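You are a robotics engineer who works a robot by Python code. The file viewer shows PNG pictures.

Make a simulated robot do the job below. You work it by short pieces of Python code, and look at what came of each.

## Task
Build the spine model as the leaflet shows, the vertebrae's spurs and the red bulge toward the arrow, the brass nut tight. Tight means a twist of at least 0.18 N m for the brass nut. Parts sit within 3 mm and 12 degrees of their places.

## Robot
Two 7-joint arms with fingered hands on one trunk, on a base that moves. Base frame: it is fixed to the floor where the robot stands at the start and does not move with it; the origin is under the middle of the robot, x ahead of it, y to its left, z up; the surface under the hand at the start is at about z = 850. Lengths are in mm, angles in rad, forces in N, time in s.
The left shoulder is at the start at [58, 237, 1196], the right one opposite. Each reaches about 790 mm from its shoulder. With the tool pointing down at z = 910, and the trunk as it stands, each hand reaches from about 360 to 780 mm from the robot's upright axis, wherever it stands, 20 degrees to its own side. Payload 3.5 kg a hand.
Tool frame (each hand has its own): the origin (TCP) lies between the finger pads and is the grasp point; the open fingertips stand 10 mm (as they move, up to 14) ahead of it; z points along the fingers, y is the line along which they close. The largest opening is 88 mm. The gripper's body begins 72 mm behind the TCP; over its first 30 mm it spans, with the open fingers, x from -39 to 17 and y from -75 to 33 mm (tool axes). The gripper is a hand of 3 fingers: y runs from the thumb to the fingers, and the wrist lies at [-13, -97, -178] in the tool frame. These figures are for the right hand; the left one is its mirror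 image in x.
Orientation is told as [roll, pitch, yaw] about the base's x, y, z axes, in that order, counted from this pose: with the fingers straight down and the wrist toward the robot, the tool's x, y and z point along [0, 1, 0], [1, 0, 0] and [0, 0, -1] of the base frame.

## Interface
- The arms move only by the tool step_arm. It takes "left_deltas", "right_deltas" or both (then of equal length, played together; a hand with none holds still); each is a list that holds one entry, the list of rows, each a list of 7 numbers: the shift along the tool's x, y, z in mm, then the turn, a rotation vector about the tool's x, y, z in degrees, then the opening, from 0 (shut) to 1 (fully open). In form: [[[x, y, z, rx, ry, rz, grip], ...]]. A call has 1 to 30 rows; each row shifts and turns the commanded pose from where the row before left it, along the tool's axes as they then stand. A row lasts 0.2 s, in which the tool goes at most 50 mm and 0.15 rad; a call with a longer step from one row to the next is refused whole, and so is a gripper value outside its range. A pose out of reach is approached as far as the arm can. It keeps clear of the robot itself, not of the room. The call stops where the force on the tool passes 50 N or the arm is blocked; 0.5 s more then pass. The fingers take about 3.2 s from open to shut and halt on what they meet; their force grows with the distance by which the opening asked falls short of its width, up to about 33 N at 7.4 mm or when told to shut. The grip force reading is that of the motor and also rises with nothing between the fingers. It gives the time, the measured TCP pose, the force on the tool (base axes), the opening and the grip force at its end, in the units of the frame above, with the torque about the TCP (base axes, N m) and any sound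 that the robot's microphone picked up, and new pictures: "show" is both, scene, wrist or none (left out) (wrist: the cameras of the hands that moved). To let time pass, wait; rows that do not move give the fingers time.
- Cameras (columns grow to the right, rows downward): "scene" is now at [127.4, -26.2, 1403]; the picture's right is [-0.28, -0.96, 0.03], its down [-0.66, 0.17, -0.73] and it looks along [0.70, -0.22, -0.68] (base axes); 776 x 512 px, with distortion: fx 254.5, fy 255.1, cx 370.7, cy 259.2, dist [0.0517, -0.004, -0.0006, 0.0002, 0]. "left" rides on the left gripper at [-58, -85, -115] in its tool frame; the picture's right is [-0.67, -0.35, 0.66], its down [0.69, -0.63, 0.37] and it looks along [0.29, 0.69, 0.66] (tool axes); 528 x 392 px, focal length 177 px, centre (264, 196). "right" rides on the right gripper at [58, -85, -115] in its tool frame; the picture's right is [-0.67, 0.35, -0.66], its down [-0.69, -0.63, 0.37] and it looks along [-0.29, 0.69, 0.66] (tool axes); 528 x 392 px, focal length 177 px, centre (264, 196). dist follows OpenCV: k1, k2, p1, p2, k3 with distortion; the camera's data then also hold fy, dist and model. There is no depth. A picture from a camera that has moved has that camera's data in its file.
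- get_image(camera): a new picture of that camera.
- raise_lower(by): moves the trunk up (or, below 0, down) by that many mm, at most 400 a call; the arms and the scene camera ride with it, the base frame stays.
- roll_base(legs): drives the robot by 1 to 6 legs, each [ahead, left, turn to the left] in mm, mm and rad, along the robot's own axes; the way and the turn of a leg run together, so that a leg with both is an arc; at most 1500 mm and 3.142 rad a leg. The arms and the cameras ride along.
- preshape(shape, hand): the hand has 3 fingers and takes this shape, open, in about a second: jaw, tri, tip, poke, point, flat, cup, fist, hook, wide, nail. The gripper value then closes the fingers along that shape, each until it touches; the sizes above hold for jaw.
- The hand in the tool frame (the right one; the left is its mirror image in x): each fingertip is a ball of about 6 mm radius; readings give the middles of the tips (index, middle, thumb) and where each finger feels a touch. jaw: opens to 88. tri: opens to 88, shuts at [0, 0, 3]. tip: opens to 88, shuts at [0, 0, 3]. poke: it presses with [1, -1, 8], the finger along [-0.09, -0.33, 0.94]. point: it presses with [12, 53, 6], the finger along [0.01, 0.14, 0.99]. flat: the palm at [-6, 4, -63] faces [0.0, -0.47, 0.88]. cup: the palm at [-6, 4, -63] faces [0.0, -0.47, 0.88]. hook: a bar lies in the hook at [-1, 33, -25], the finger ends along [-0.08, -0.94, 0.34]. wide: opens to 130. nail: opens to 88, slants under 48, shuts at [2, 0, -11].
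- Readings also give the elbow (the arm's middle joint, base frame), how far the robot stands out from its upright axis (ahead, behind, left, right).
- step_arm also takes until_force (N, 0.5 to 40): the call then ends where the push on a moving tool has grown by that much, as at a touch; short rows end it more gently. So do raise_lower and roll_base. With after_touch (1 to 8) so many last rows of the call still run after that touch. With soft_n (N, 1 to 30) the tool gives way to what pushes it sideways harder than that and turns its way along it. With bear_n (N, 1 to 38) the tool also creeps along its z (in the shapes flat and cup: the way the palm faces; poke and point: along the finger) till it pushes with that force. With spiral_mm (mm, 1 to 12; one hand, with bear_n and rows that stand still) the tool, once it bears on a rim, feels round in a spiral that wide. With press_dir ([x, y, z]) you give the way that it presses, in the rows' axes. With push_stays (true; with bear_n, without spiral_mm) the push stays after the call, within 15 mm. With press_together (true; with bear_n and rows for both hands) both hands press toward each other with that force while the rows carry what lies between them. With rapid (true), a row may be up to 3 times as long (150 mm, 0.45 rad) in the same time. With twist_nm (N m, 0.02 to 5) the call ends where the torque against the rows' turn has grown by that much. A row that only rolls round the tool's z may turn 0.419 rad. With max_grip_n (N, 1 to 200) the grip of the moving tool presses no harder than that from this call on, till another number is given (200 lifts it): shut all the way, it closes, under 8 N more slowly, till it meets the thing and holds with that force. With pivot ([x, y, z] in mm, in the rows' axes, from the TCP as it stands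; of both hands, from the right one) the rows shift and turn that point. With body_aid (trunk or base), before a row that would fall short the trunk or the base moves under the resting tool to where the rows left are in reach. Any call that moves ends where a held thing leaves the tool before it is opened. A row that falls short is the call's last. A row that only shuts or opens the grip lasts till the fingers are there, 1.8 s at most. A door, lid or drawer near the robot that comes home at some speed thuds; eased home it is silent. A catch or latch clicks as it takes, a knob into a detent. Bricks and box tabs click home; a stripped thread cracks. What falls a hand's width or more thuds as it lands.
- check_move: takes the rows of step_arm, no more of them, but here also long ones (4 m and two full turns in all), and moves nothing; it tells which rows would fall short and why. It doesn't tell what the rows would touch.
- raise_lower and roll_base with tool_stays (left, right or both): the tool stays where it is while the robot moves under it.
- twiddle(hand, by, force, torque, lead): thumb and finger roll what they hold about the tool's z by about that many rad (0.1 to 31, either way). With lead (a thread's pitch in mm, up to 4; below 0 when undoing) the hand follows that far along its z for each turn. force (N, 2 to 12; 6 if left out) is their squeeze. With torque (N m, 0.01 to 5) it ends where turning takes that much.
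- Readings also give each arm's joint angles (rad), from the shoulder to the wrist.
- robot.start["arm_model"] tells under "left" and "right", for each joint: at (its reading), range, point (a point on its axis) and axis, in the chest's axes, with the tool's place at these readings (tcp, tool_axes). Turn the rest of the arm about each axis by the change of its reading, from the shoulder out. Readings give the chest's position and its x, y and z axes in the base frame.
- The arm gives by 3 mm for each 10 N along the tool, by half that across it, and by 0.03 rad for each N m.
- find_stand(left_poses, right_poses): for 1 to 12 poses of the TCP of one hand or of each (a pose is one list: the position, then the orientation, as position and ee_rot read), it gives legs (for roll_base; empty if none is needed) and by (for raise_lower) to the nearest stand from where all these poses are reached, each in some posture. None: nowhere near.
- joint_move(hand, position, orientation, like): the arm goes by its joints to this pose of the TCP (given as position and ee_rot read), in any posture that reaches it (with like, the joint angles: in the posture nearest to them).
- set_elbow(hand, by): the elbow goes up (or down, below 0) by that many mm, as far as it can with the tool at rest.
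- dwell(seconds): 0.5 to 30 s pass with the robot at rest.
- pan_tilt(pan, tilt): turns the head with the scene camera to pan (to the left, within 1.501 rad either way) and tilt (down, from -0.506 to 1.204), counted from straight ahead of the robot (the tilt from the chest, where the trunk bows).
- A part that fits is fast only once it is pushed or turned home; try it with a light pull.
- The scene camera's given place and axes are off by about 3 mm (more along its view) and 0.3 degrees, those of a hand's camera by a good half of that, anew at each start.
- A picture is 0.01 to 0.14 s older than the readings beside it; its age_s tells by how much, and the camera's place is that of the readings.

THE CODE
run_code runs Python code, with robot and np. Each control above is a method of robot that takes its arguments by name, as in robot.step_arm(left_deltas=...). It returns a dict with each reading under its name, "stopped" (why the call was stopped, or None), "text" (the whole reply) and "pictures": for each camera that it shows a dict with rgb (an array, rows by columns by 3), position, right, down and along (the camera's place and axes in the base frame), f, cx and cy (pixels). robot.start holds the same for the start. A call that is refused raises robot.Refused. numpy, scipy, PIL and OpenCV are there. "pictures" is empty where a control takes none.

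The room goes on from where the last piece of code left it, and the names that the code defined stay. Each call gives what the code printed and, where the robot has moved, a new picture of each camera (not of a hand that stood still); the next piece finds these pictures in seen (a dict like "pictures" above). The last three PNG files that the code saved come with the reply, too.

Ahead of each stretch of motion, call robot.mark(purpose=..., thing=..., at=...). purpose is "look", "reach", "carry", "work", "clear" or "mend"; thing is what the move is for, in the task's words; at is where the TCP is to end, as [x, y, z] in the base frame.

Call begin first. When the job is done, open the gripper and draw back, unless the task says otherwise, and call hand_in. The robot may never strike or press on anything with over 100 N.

Request:
begin()

```text
The code runs in /workdir/runs/start0.
time_s: 0.0
left_position: [535.1, 166.6, 1105.9]
left_ee_rot: [0.003, 0.0, 0.002]
left_ft_force: [-0.2, -0.2, 0.3]
left_ft_torque: [0.02, 0.01, -0.03]
left_grip_width: 87.9
left_grip_force: 0.0
left_shape: jaw
left_fingertips: [[-4.4, 49.7, 2.1], [9.0, 49.4, 2.4], [0.6, -49.6, 0.8]]
left_joint angles: [1.138, -0.272, 0.45, 1.887, 0.703, -2.768, 0.915]
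left_elbow: [293.1, 116.1, 1047.2]
right_position: [465.9, -309.8, 1196.1]
right_ee_rot: [0.003, 0.002, 0.001]
right_ft_force: [-0.3, -0.2, 0.0]
right_ft_torque: [0.02, 0.01, -0.01]
right_grip_width: 87.7
right_grip_force: 0.1
right_shape: jaw
right_fingertips: [[5.1, 49.6, 2.0], [-8.2, 50.9, 3.2], [0.0, -49.8, 1.1]]
right_joint angles: [1.257, 1.538, -0.565, 2.005, 2.049, -1.847, 1.386]
right_elbow: [178.2, -506.8, 1258.1]
trunk travel left (down, up): [-265.0, 190.0]
robot x, y, heading: [-0.1, 1.4, -0.001]
stands out: [599.0, 230.0, 318.0, 576.0]
chest position: [2.5, -1.2, 1188.4]
chest axes: [[0.9951, 0.0001, -0.0991], [0.0, 1.0, 0.0013], [0.0991, -0.0013, 0.9951]]
head pan, tilt: [-0.284, 0.654]
at 0 s; pictures: scene, right, left
```

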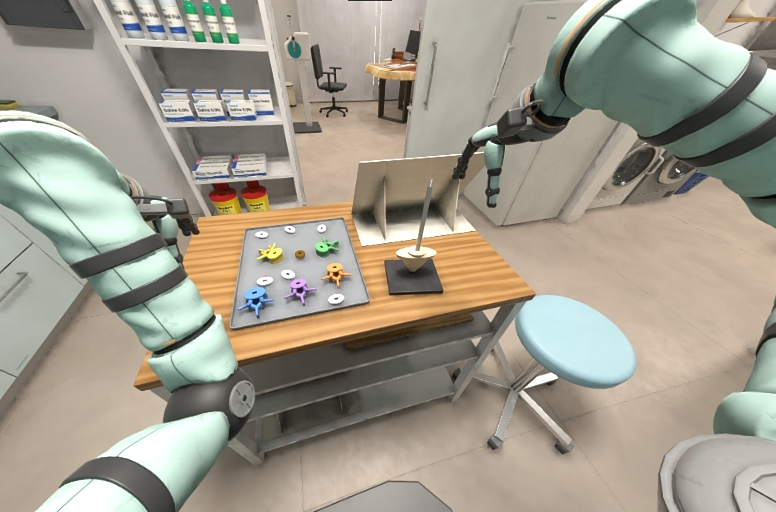

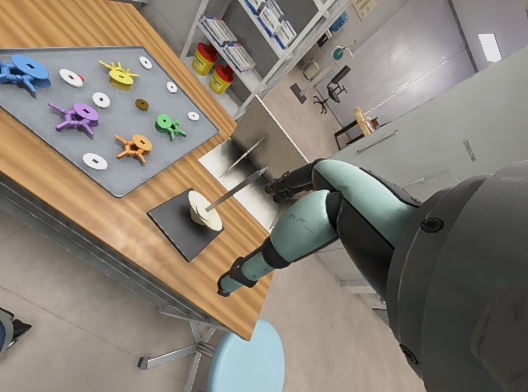

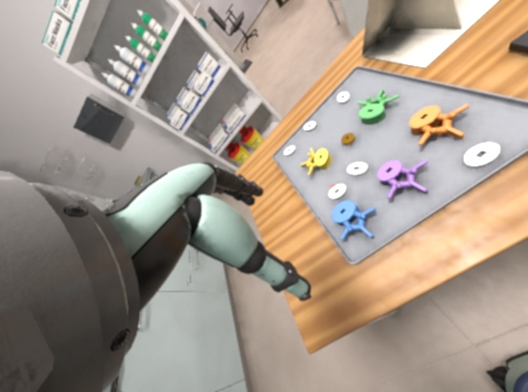

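```python
import numpy as np, cv2, json
from PIL import Image
print(robot.start.keys())
for k,v in robot.start.items():
    if k not in('pictures','text'): print(k,v)
P=robot.start['pictures']
for c in P:
    print(c,{k:v for k,v in P[c].items() if k!='rgb'})
def crop(p,x0,y0,x1,y1,s,name):
    im=p['rgb'] if isinstance(p,dict) else p
    im=np.asarray(im)[y0:y1,x0:x1].astype(np.uint8)
    im=cv2.resize(im,None,fx=s,fy=s,interpolation=cv2.INTER_CUBIC)
    Image.fromarray(im).save(name)
crop(P['scene'],220,200,390,340,6,'a.png')
crop(P['scene'],340,140,500,310,6,'b.png')
crop(P['right'],120,80,330,280,5,'c.png')
```

```text
dict_keys(['stopped', 'text', 'time_s', 'left_position', 'left_ee_rot', 'left_ft_force', 'left_ft_torque', 'left_grip_width', 'left_grip_force', 'left_shape', 'left_fingertips', 'left_joint angles', 'left_elbow', 'right_position', 'right_ee_rot', 'right_ft_force', 'right_ft_torque', 'right_grip_width', 'right_grip_force', 'right_shape', 'right_fingertips', 'right_joint angles', 'right_elbow', 'trunk travel left (down, up)', 'robot x, y, heading', 'stands out', 'chest position', 'chest axes', 'head pan, tilt', 'pictures', 'arm_model'])
stopped None
time_s 0.0
left_position [535.1, 166.6, 1105.9]
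left_ee_rot [0.003, 0.0, 0.002]
left_ft_force [-0.2, -0.2, 0.3]
left_ft_torque [0.02, 0.01, -0.03]
left_grip_width 87.9
left_grip_force 0.0
left_shape jaw
left_fingertips [[-4.4, 49.7, 2.1], [9.0, 49.4, 2.4], [0.6, -49.6, 0.8]]
left_joint angles [1.138, -0.272, 0.45, 1.887, 0.703, -2.768, 0.915]
left_elbow [293.1, 116.1, 1047.2]
right_position [465.9, -309.8, 1196.1]
right_ee_rot [0.003, 0.002, 0.001]
right_ft_force [-0.3, -0.2, 0.0]
right_ft_torque [0.02, 0.01, -0.01]
right_grip_width 87.7
right_grip_force 0.1
right_shape jaw
right_fingertips [[5.1, 49.6, 2.0], [-8.2, 50.9, 3.2], [0.0, -49.8, 1.1]]
right_joint angles [1.257, 1.538, -0.565, 2.005, 2.049, -1.847, 1.386]
right_elbow [178.2, -506.8, 1258.1]
trunk travel left (down, up) [-265.0, 190.0]
robot x, y, heading [-0.1, 1.4, -0.001]
stands out [599.0, 230.0, 318.0, 576.0]
chest position [2.5, -1.2, 1188.4]
chest axes [[0.9951, 0.0001, -0.0991], [0.0, 1.0, 0.0013], [0.0991, -0.0013, 0.9951]]
head pan, tilt [-0.284, 0.654]
arm_model {'left': {'at': [1.13743, -0.27262, 0.45047, 1.88635, 0.70319, -2.76757, 0.91508], 'range': [[-1.15192, 2.96706], [-0.40143, 2.56563], [-2.56563, 2.56563], [0.03491, 2.51327], [-2.86234, 2.86234], [-2.86234, 2.86234], [-3.00197, 3.00197]], 'point': [[36.6, 174.6, 0.7], [54.6, 238.6, 11.7], [123.7, 201.2, -33.0], [301.8, 117.9, -114.2], [357.6, 131.6, -37.5], [420.6, 182.1, 139.3], [457.9, 182.1, 99.0]], 'axis': [[0.0007, -0.9557, -0.2942], [0.4175, -0.2671, 0.8685], [-0.7641, 0.4141, 0.4946], [-0.2609, -0.8996, 0.3501], [-0.3238, -0.2601, -0.9097], [-0.8435, -0.528, -0.0986], [-0.6794, 0.001, 0.7338]], 'slides': [False, False, False, False, False, False, False], 'tcp': [534.9, 169.2, -27.8], 'tool_axes': [[0.0001, 1.0, -0.0012], [0.9949, 0.0, 0.101], [0.101, -0.0012, -0.9949]]}, 'right': {'at':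 [1.25594, 1.53746, -0.56514, 2.00521, 2.04867, -1.84656, 1.38649], 'range': [[-1.15192, 2.96706], [-0.40143, 2.56563], [-2.56563, 2.56563], [0.03491, 2.51327], [-2.86234, 2.86234], [-2.86234, 2.86234], [-3.00197, 3.00197]], 'point': [[36.5, -171.4, 1.2], [55.4, -234.7, 14.5], [83.5, -319.0, 31.1], [170.3, -505.2, 86.4], [237.0, -459.5, 138.1], [342.3, -319.9, 223.0], [379.7, -320.0, 182.7]], 'axis': [[-0.001, -0.9549, 0.2968], [-0.3072, -0.2822, -0.9089], [0.3104, -0.9325, 0.1846], [-0.5952, -0.0392, 0.8026], [0.5417, 0.7181, 0.4368], [0.9644, -0.1594, 0.2111], [0.6791, -0.0016, -0.7341]], 'slides': [False, False, False, False, False, False, False], 'tcp': [456.6, -307.6, 55.8], 'tool_axes': [[0.001, 1.0, -0.0013], [0.9949, -0.0008, 0.1006], [0.1006, -0.0014, -0.9949]]}}
scene {'position': array([ 127.4,  -26.2, 1403. ]), 'right': array([-0.2793, -0.9598,  0.0265]), 'down': array([-0.6602,  0.1719, -0.7311]), 'along': array([ 0.6972, -0.2217, -0.6817]), 'f': 254.5, 'cx': 370.7, 'cy': 259.2, 'fy': 255.1, 'dist': array([ 0.0517, -0.004 , -0.0006,  0.0002,  0.    ]), 'model': 'radial', 'age_s': 0.039}
right {'position': array([ 380. , -252.8, 1312. ]), 'right': array([ 0.3485, -0.6714,  0.654 ]), 'down': array([-0.6293, -0.6847, -0.3676]), 'along': array([ 0.6947, -0.2834, -0.6611]), 'f': 177.1, 'cx': 264.0, 'cy': 196.0, 'age_s': 0.05}
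left {'position': array([ 450.1,  106.2, 1218.4]), 'right': array([-0.3492, -0.6687, -0.6564]), 'down': array([-0.6293,  0.6864, -0.3645]), 'along': array([ 0.6943,  0.2859, -0.6605]), 'f': 177.1, 'cx': 264.0, 'cy': 196.0, 'age_s': 0.034}
at 0 s; pictures: a.png, b.png, c.png
```

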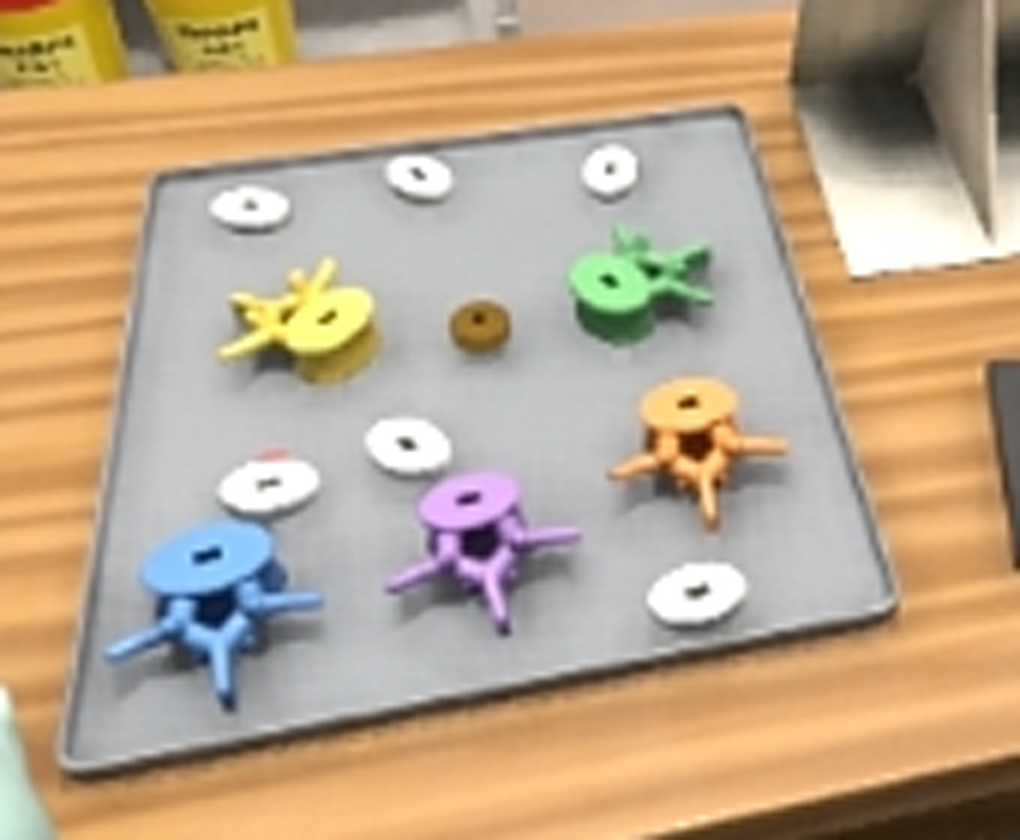

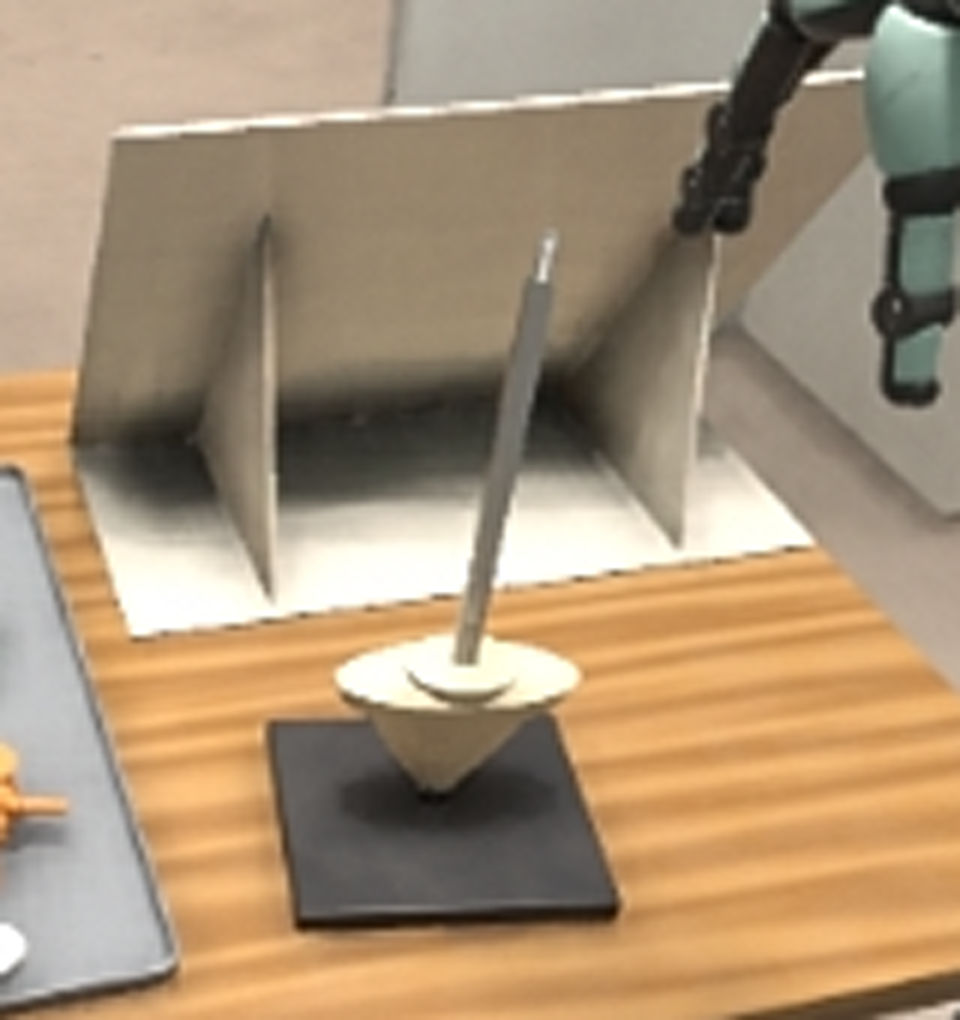

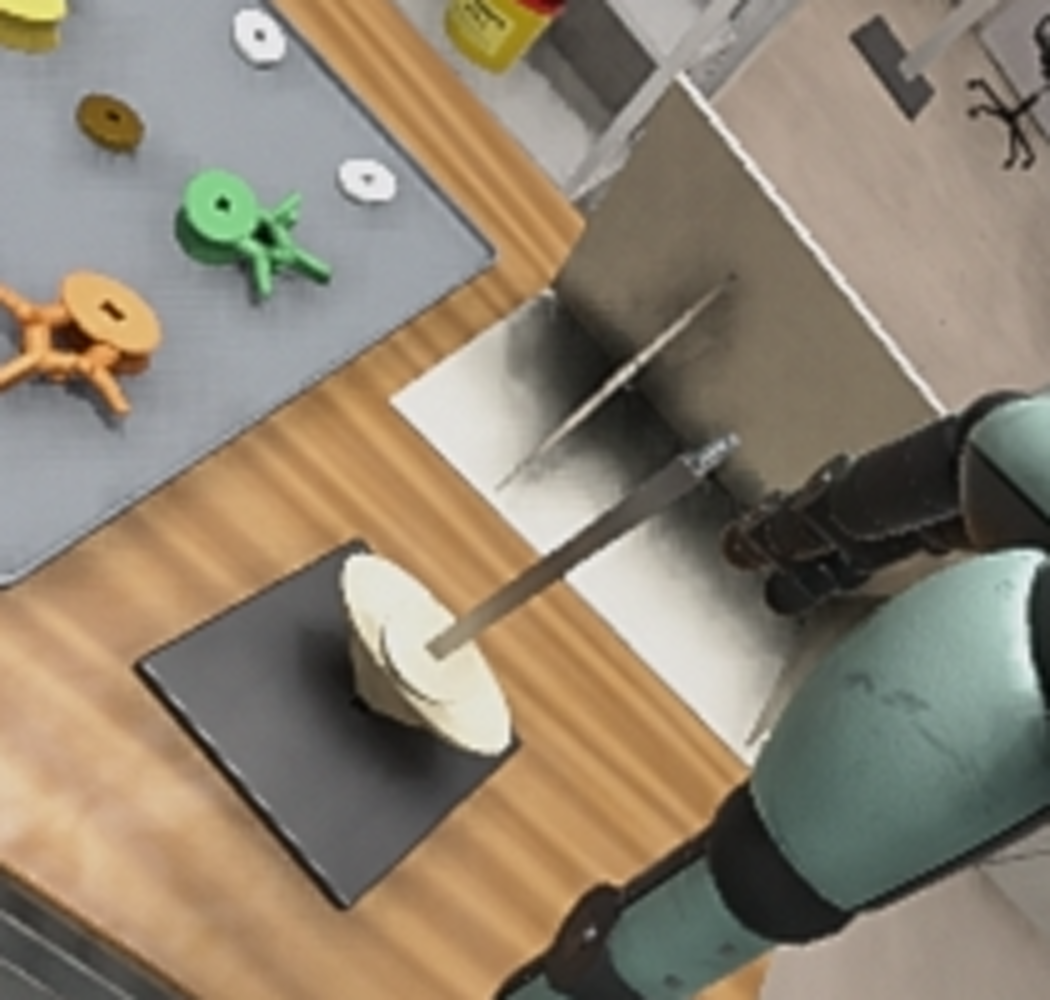

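```python
from scipy.spatial.transform import Rotation as Rot
np.set_printoptions(precision=3,suppress=True,linewidth=160)
def camR(p):
    R=np.array([p['right'],p['down'],p['along']],float).T
    U,_,Vt=np.linalg.svd(R); return U@Vt
def ray(p,u,v):
    fx=p['f']; fy=p.get('fy',fx)
    if p.get('dist') is not None:
        K=np.array([[fx,0,p['cx']],[0,fy,p['cy']],[0,0,1]])
        x,y=cv2.undistortPoints(np.array([[[u,v]]],float),K,np.array(p['dist'],float))[0,0]
    else:
        x=(u-p['cx'])/fx;y=(v-p['cy'])/fy
    d=camR(p)@np.array([x,y,1]); return np.array(p['position'],float),d/np.linalg.norm(d)
def proj(p,X):
    X=np.atleast_2d(np.array(X,float)); c=(X-np.array(p['position']))@camR(p)
    x=c[:,0]/c[:,2];y=c[:,1]/c[:,2]
    if p.get('dist') is not None:
        k1,k2,p1,p2,k3=p['dist']; r2=x*x+y*y; f=1+k1*r2+k2*r2**2+k3*r2**3
        x,y=x*f+2*p1*x*y+p2*(r2+2*x*x), y*f+p1*(r2+2*y*y)+2*p2*x*y
    return np.stack([x*p['f']+p['cx'],y*p.get('fy',p['f'])+p['cy']],1)
def onz(p,u,v,z):
    o,d=ray(p,u,v); return o+d*(z-o[2])/d[2]
def tri(*obs):
    A=np.zeros((3,3));b=np.zeros(3);rs=[]
    for p,u,v in obs:
        o,d=ray(p,u,v);M=np.eye(3)-np.outer(d,d);A+=M;b+=M@o;rs.append((o,M))
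    X=np.linalg.solve(A,b); return X,[round(float(np.linalg.norm(M@(X-o))),1) for o,M in rs]
def uv(x0,y0,s,x,y): return (x0+(x+.5)/s-.5,y0+(y+.5)/s-.5)
S0,R0,L0=P['scene'],P['right'],P['left']
a=lambda x,y:(S0,*uv(220,200,6,x,y)); b=lambda x,y:(S0,*uv(340,140,6,x,y)); c=lambda x,y:(R0,*uv(120,80,5,x,y))
print('rod tip',tri(b(551,232),c(738,438)))
print('rod shoulder',tri(b(540,283),c(692,467)))
print('rod foot',tri(b(465,662),c(432,652)))
print('plate FL',tri(b(298,915),c(137,665)))
print('plate FR',tri(b(618,905),c(345,905)))
print('plate BL',tri(b(268,720),c(358,540)))
print('plate BR',tri(b(553,716),c(520,742)))
print('card top L',tri(b(114,132),c(680,75)))
print('card bot L',tri(b(74,445),c(553,290)))
print('card foot FL',tri(b(132,636),c(391,402)))
print('card foot FR',tri(b(814,545),c(750,768)))
print('tray BR',tri(a(738,106),c(495,258)))
print('nut',tri(a(479,318),c(113,117)))
print('green',tri(a(609,281),c(222,205)))
print('orange',tri(a(688,403),c(112,311)))
for n,q in dict(FL=(134,385),FR=(535,294),BL=(199,217),BR=(462,198)).items(): print(n,onz(S0,*q,850))
crop(L0,260,50,528,280,4,'a.png')
crop(R0,0,30,230,210,5,'b.png')
crop(S0,0,0,776,512,2,'c.png')
```

```text
rod tip (array([ 585.421, -300.26 , 1160.473]), [0.7, 0.7])
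rod shoulder (array([ 583.426, -298.845, 1142.215]), [0.6, 0.6])
rod foot (array([ 584.928, -299.389,  960.609]), [1.5, 1.5])
plate FL (array([ 541.817, -214.628,  861.381]), [0.3, 0.3])
plate FR (array([ 511.285, -358.476,  861.101]), [2.5, 2.5])
plate BL (array([ 663.474, -240.605,  866.916]), [0.0, 0.0])
plate BR (array([ 632.552, -383.894,  866.013]), [3.1, 3.1])
card top L (array([ 801.206, -195.786, 1117.682]), [1.0, 1.0])
card bot L (array([ 949.932, -204.835,  858.144]), [0.4, 0.4])
card foot FL (array([ 762.06 , -194.002,  853.103]), [0.3, 0.3])
card foot FR (array([ 613.915, -463.046,  989.799]), [23.4, 23.4])
tray BR (array([ 916.711, -162.946,  868.128]), [1.7, 1.7])
nut (array([759.471,   7.084, 868.356]), [0.1, 0.1])
green (array([758.867, -61.238, 879.604]), [0.0, 0.0])
orange (array([659.938, -84.737, 878.937]), [0.5, 0.5])
FL [461.337 348.768 850.   ]
FR [ 440.757 -610.157  850.   ]
BL [1067.55   338.879  850.   ]
BR [ 964.418 -695.47   850.   ]
at 0 s; pictures: a.png, b.png, c.png
```

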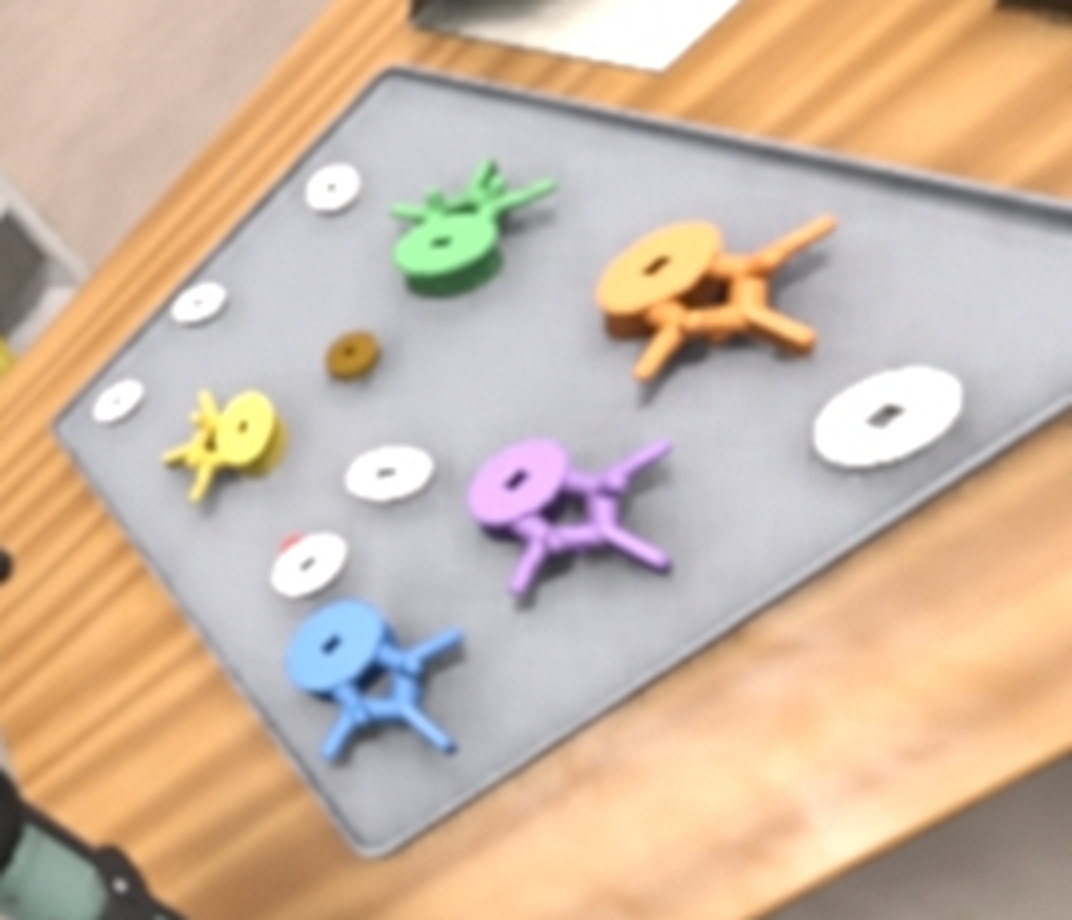

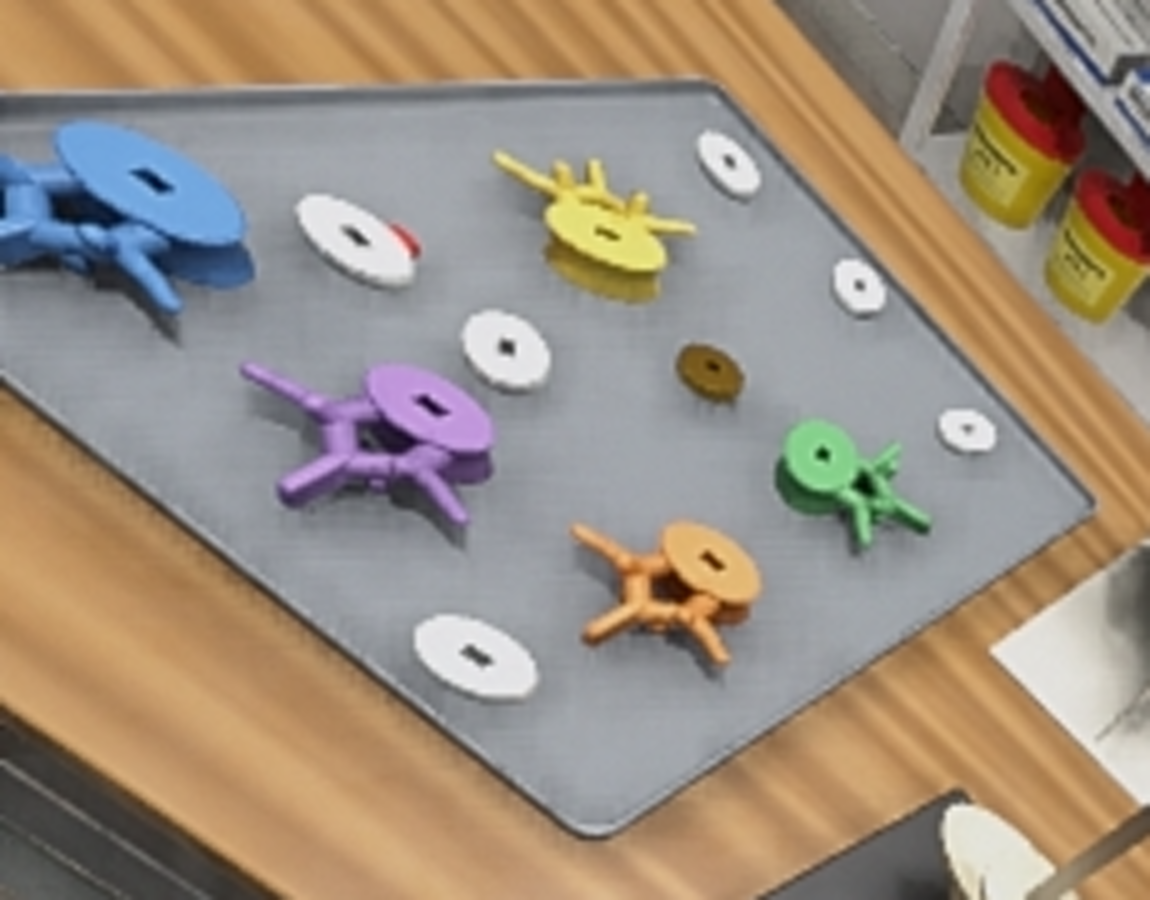

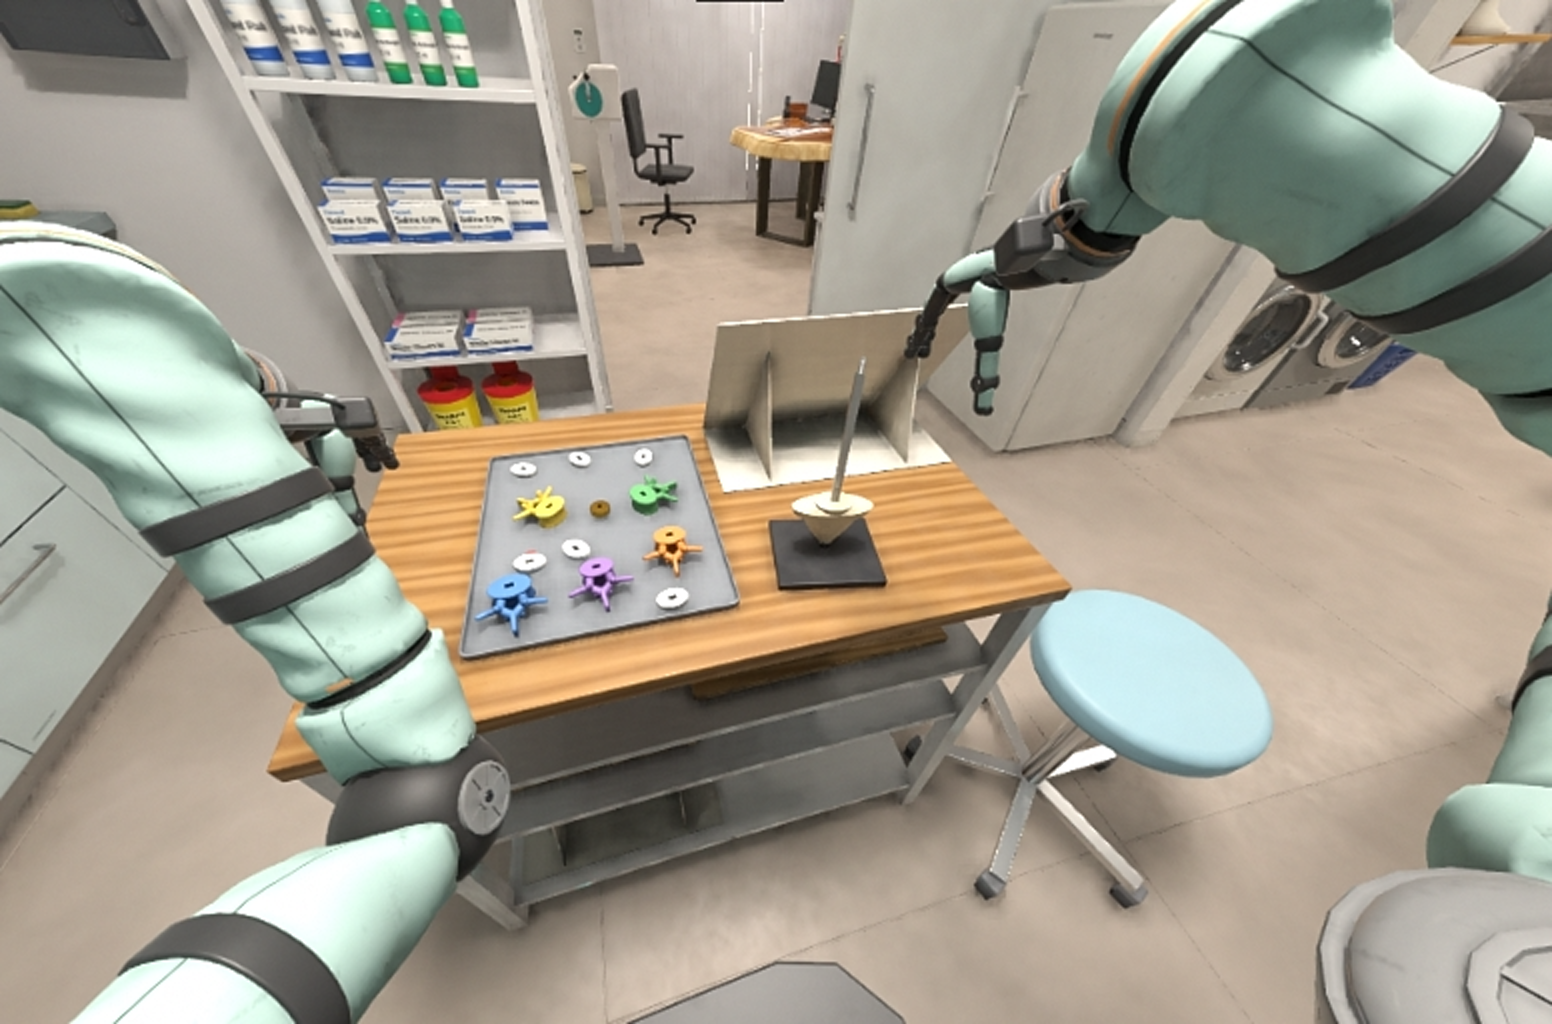

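```python
def ortho(p,z,x0,x1,y0,y1,res,name=None,grid=None):
    xs=np.arange(x1,x0,-res);ys=np.arange(y1,y0,-res)
    X,Y=np.meshgrid(xs,ys,indexing='ij')
    pts=np.stack([X.ravel(),Y.ravel(),np.full(X.size,z)],1)
    q=proj(p,pts); cz=((pts-p['position'])@camR(p)); bad=(cz[:,2]<=0)|(np.hypot(cz[:,0],cz[:,1])>2.4*cz[:,2])
    q[bad]=-10
    im=cv2.remap(np.asarray(p['rgb']).astype(np.uint8),q[:,0].reshape(X.shape).astype(np.float32),q[:,1].reshape(X.shape).astype(np.float32),cv2.INTER_CUBIC)
    if grid:
        ov=im.copy()
        for gx in np.arange(np.ceil(x0/grid)*grid,x1,grid):
            r=int(round((x1-gx)/res));cv2.line(ov,(0,r),(im.shape[1],r),(255,0,0),1);cv2.putText(im,str(int(gx)),(2,r-2),0,0.4,(255,0,0));cv2.putText(ov,str(int(gx)),(2,r-2),0,0.4,(255,0,0))
        for gy in np.arange(np.ceil(y0/grid)*grid,y1,grid):
            r=int(round((y1-gy)/res));cv2.line(ov,(r,0),(r,im.shape[0]),(255,0,0),1);cv2.putText(im,str(int(gy)),(r+2,12),0,0.4,(255,0,0));cv2.putText(ov,str(int(gy)),(r+2,12),0,0.4,(255,0,0))
        im=cv2.addWeighted(im,.7,ov,.3,0)
    if name: Image.fromarray(im).save(name)
    return im
ortho(S0,0,-200,3200,-2800,1800,4,'a.png',500)
for n,q in dict(basefrontL=(389,481),basefrontR=(418,482),b3=(315,511),b4=(451,511),fridge=(501,225),wallcorner=(566,222),cabinet=(92,288),cab2=(0,393),tableleg=(260,463),tableleg2=(454,401),st1=(494,447),st2=(564,452)).items(): print(n,onz(S0,*q,0),onz(S0,*q,250))
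print('stool',onz(S0,575,338,550),onz(S0,636,360,550))
```

```text
basefrontL [ 259.897 -181.851    0.   ] [ 236.288 -154.115  250.   ]
basefrontR [ 224.853 -295.915    0.   ] [ 207.488 -247.854  250.   ]
b3 [260.82  118.657   0.   ] [237.046  92.845 250.   ]
b4 [ 116.676 -384.874    0.   ] [ 118.587 -320.962  250.   ]
fridge [ 1706.065 -1814.724     0.   ] [ 1424.763 -1496.027   250.   ]
wallcorner [ 1589.954 -2441.919     0.   ] [ 1329.342 -2011.463   250.   ]
cabinet [1759.226 1391.963    0.   ] [1468.451 1139.261  250.   ]
cab2 [1113.08  1477.468    0.   ] [ 937.442 1209.53   250.   ]
tableleg [468.17  324.197   0.   ] [407.449 261.76  250.   ]
tableleg2 [ 451.264 -596.823    0.   ] [ 393.555 -495.144  250.   ]
st1 [ 241.177 -673.098    0.   ] [ 220.903 -557.827  250.   ]
st2 [ 149.801 -960.775    0.   ] [ 145.809 -794.244  250.   ]
stool [ 401.601 -913.667  550.   ] [  285.603 -1041.353   550.   ]
at 0 s; pictures: a.png
```

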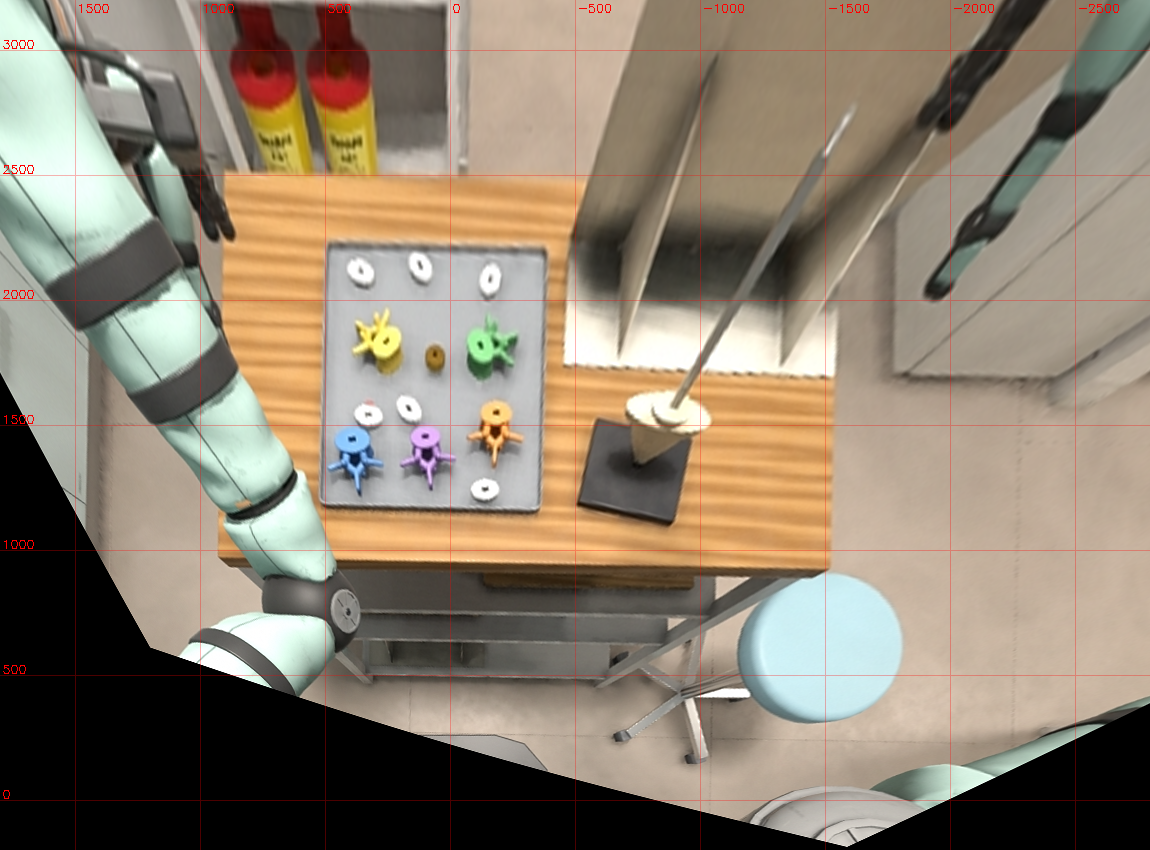

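```python
def avg(cam,n=6):
    ps=[robot.get_image(camera=cam) for i in range(n)]
    ps=[q['pictures'][cam] if 'pictures' in q else q for q in ps]
    p=dict(ps[0]); p['rgbf']=np.mean([np.asarray(q['rgb'],float) for q in ps],0); p['rgb']=np.clip(p['rgbf']+.5,0,255).astype(np.uint8)
    return p
r=robot.get_image(camera='scene'); print(r.keys()); print(r.get('text'))
S0=avg('scene');R0=avg('right');L0=avg('left')
ims=[ortho(p,860,510,950,-190,220,0.6,None,50) for p in (S0,R0,L0)]
Image.fromarray(np.hstack(ims)).save('a.png')
ims=[ortho(p,880,510,950,-190,220,0.6,None,50) for p in (S0,R0,L0)]
Image.fromarray(np.hstack(ims)).save('b.png')
```

```text
dict_keys(['stopped', 'text', 'taken', 'pictures'])
taken
at 0 s; pictures: none, as the robot has not moved
```

View /workdir/runs/start0/a.png

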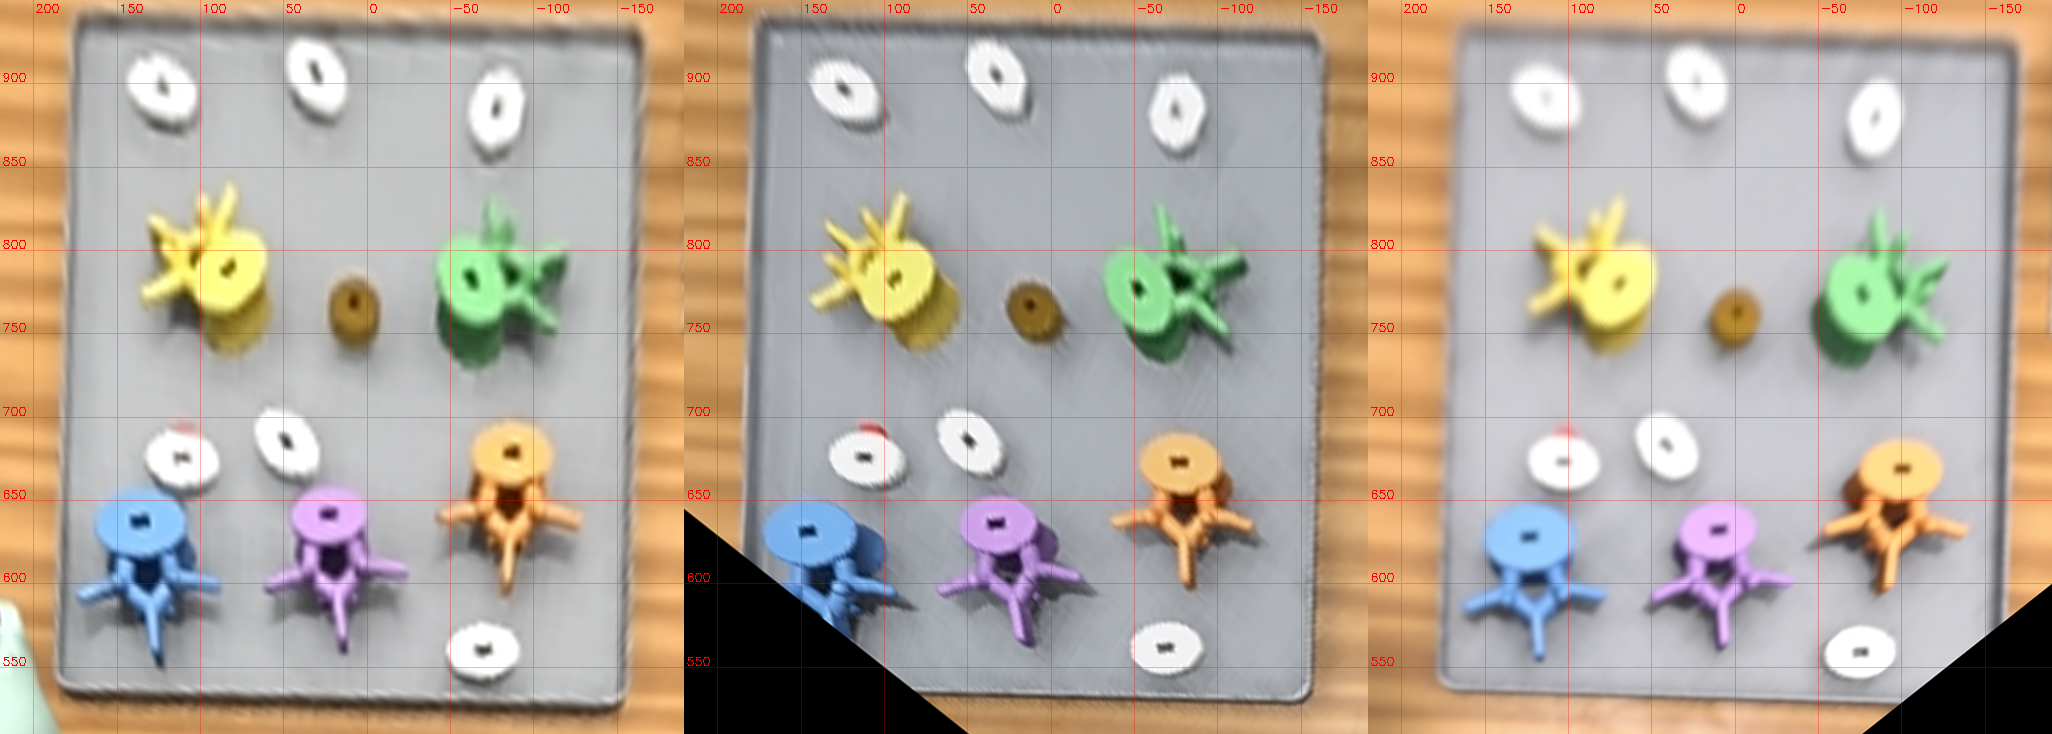

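View /workdir/runs/start0/b.png

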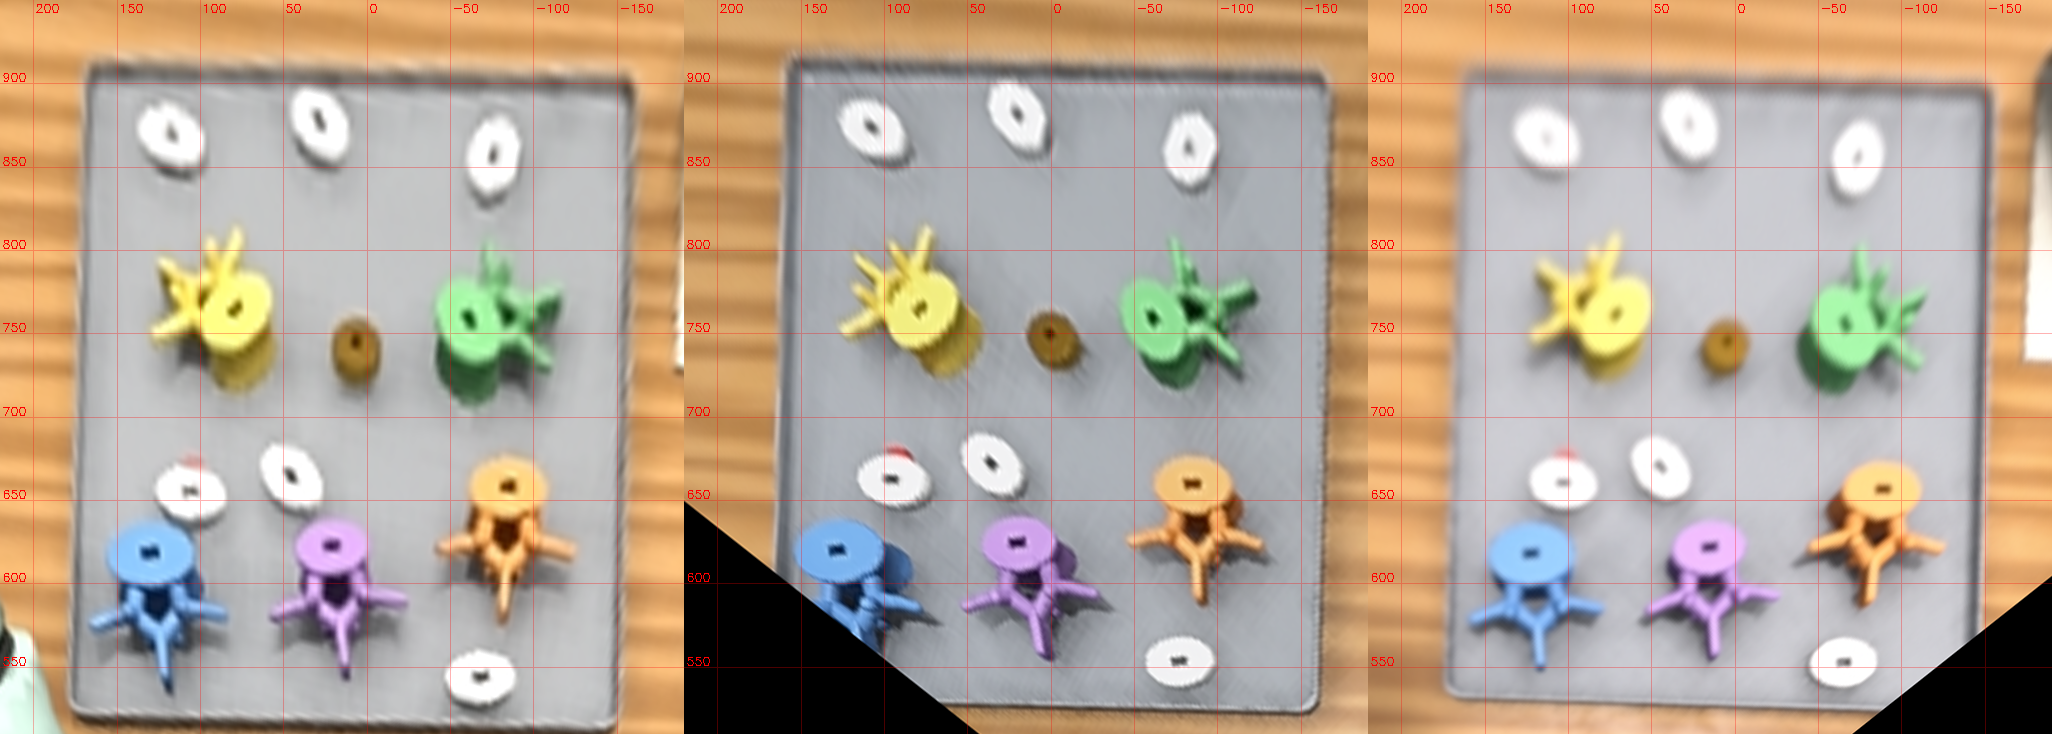

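```python
from scipy.optimize import least_squares, minimize
AM=robot.start['arm_model']
RZ0=np.array([[0,1,0],[1,0,0],[0,0,-1]],float).T
def rpy2R(r): return Rot.from_euler('xyz',r).as_matrix()@RZ0
def R2rpy(R): return Rot.from_matrix(R@RZ0.T).as_euler('xyz')
def orth(R):
    U,_,Vt=np.linalg.svd(R);return U@Vt
def rod(ax,a):
    x,y,z=ax;K=np.array([[0,-z,y],[z,0,-x],[-y,x,0]]);return np.eye(3)+np.sin(a)*K+(1-np.cos(a))*K@K
MD={h:dict(at=np.array(m['at']),rng=np.array(m['range']),pt=np.array(m['point']),ax=np.array(m['axis'])/np.linalg.norm(m['axis'],axis=1)[:,None],tcp=np.array(m['tcp']),R=orth(np.array(m['tool_axes']).T)) for h,m in AM.items()}
def chest(st): return np.array(st['chest position']),orth(np.array(st['chest axes']).T)
def fk(h,q,ch):
    m=MD[h];R=ch[1].copy();t=ch[0].copy();pts=[];axs=[]
    for i in range(7):
        pts.append(R@m['pt'][i]+t);axs.append(R@m['ax'][i])
        Ri=rod(m['ax'][i],q[i]-m['at'][i]); t=R@(m['pt'][i]-Ri@m['pt'][i])+t; R=R@Ri
    return R@m['tcp']+t,R@m['R'],np.array(pts),np.array(axs)
ST=robot.start
for h in('left','right'):
    p,R,pts,axs=fk(h,ST[h+'_joint angles'],chest(ST));print(p,R2rpy(R),ST[h+'_position']);print(pts)
    print('wrist in tool',R.T@(pts[5]-p),R.T@(pts[6]-p),R.T@axs[6])
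    print(np.linalg.norm(pts[3]-pts[1]),np.linalg.norm(pts[5]-pts[3]))
    pc=ST['pictures'][h];Rt=rpy2R(ST[h+'_ee_rot']);print('cam',Rt.T@(pc['position']-ST[h+'_position']),(Rt.T@camR(pc)).T)
def ik(h,p,R,ch,q0,it=60,marg=0.03):
    m=MD[h];q=np.array(q0,float);lo=m['rng'][:,0]+marg;hi=m['rng'][:,1]-marg
    for k in range(it):
        pp,RR,pts,axs=fk(h,q,ch)
        e=np.r_[(p-pp)/300,Rot.from_matrix(R@RR.T).as_rotvec()]
        n=np.linalg.norm(e)
        if n<3e-4:break
        J=np.vstack([np.cross(axs,pp-pts).T/300,axs.T])
        if n>.4:e*=.4/n
        for _ in range(2):
            dq=J.T@np.linalg.solve(J@J.T+1e-3*np.eye(6),e)
            blk=((q<=lo)&(dq<0))|((q>=hi)&(dq>0))
            if not blk.any():break
            J[:,blk]=0
        q=np.clip(q+dq,lo,hi)
    return q,n
for pos,rot in [([950,-400,1200],[0,0,0]),([1050,-400,1200],[0,0,0]),([1100,-400,1100],[0,0,0]),([900,130,865],[0,0,0.4]),([900,-250,1200],[0,0,1.57])]:
    try:
        r=robot.find_stand(right_poses=[pos+rot]);print(pos,r['text'])
    except Exception as e: print(e)
```

```text
[ 532.007  168.35  1108.445] [ 0.001 -0.003  0.   ] [535.1, 166.6, 1105.9]
[[  38.992  173.403 1185.697]
 [  58.     237.388 1194.952]
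 [ 122.379  200.091 1143.61 ]
 [ 291.65   116.991 1045.153]
 [ 354.666  130.584 1116.064]
 [ 434.608  180.805 1285.96 ]
 [ 467.784  180.919 1242.202]]
wrist in tool [  12.687  -96.839 -177.805] [  12.74   -63.8   -133.944] [ 0.    -0.602 -0.799]
302.5345254406955 287.2234849353315
cam [ -59.892  -85.121 -112.68 ] [[-0.67  -0.351  0.654]
 [ 0.687 -0.628  0.367]
 [ 0.282  0.695  0.661]]
[ 462.348 -308.964 1198.81 ] [-0.001 -0.002 -0.001] [465.9, -309.8, 1196.1]
[[  38.937 -172.597 1185.754]
 [  59.069 -235.906 1197.052]
 [  88.645 -320.227 1210.725]
 [ 180.409 -506.495 1257.054]
 [ 251.862 -460.876 1302.039]
 [ 365.008 -321.408 1376.41 ]
 [ 398.273 -321.471 1332.634]]
wrist in tool [ -12.629  -96.889 -177.833] [ -12.64   -63.733 -133.975] [0.    0.602 0.799]
302.558869047975 287.36675148634276
cam [  57.433  -86.075 -115.556] [[-0.67   0.347 -0.657]
 [-0.685 -0.629  0.367]
 [-0.286  0.696  0.659]]
[950, -400, 1200] legs: [[150.0, -300.0, 0.0], [0.0, 0.0, 1.047]]
by: 100.0
[1050, -400, 1200] legs: [[225.0, -375.0, 0.0], [0.0, 0.0, 1.571]]
by: 100.0
[1100, -400, 1100] legs: [[225.0, -375.0, 0.0], [0.0, 0.0, 1.571]]
by: 100.0
[900, 130, 865] legs: [[150.0, 75.0, 0.0], [0.0, 0.0, 0.524]]
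by: -200.0
[900, -250, 1200] legs: [[225.0, -300.0, 0.0], [0.0, 0.0, 1.571]]
by: 100.0
at 0 s; pictures: scene
```

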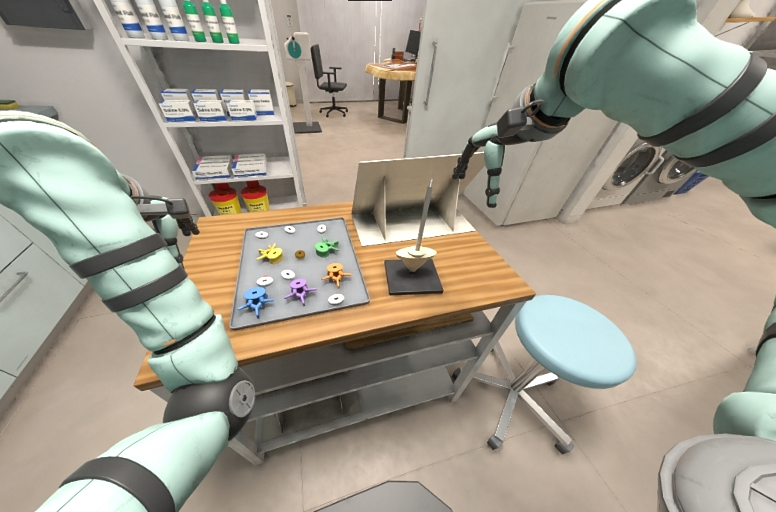

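```python
crop(R0,0,270,120,392,7,'a.png');crop(L0,428,300,528,392,8,'b.png');crop(S0,290,450,480,512,6,'c.png')
for z in (100,200,300,400): print(z,[onz(S0,*q,z)[:2] for q in ((389,481),(418,482),(315,511),(451,511))], proj(R0,[onz(S0,*q,z) for q in ((389,481),(418,482))]).ravel())
```

```text
100 [array([ 250.454, -170.756]), array([ 217.907, -276.69 ]), array([251.31 , 108.332]), array([ 117.441, -359.309])] [ 34.171 317.212  51.846 339.607]
200 [array([ 241.01 , -159.662]), array([ 210.961, -257.466]), array([241.8  ,  98.007]), array([ 118.205, -333.744])] [ 21.521 321.11   39.993 344.294]
300 [array([ 231.566, -148.568]), array([ 204.015, -238.242]), array([232.291,  87.683]), array([ 118.969, -308.179])] [  5.295 326.11   24.803 350.3  ]
400 [array([ 222.122, -137.474]), array([ 197.069, -219.018]), array([222.781,  77.358]), array([ 119.734, -282.614])] [-16.272 332.755   4.637 358.275]
at 0 s; pictures: a.png, b.png, c.png
```

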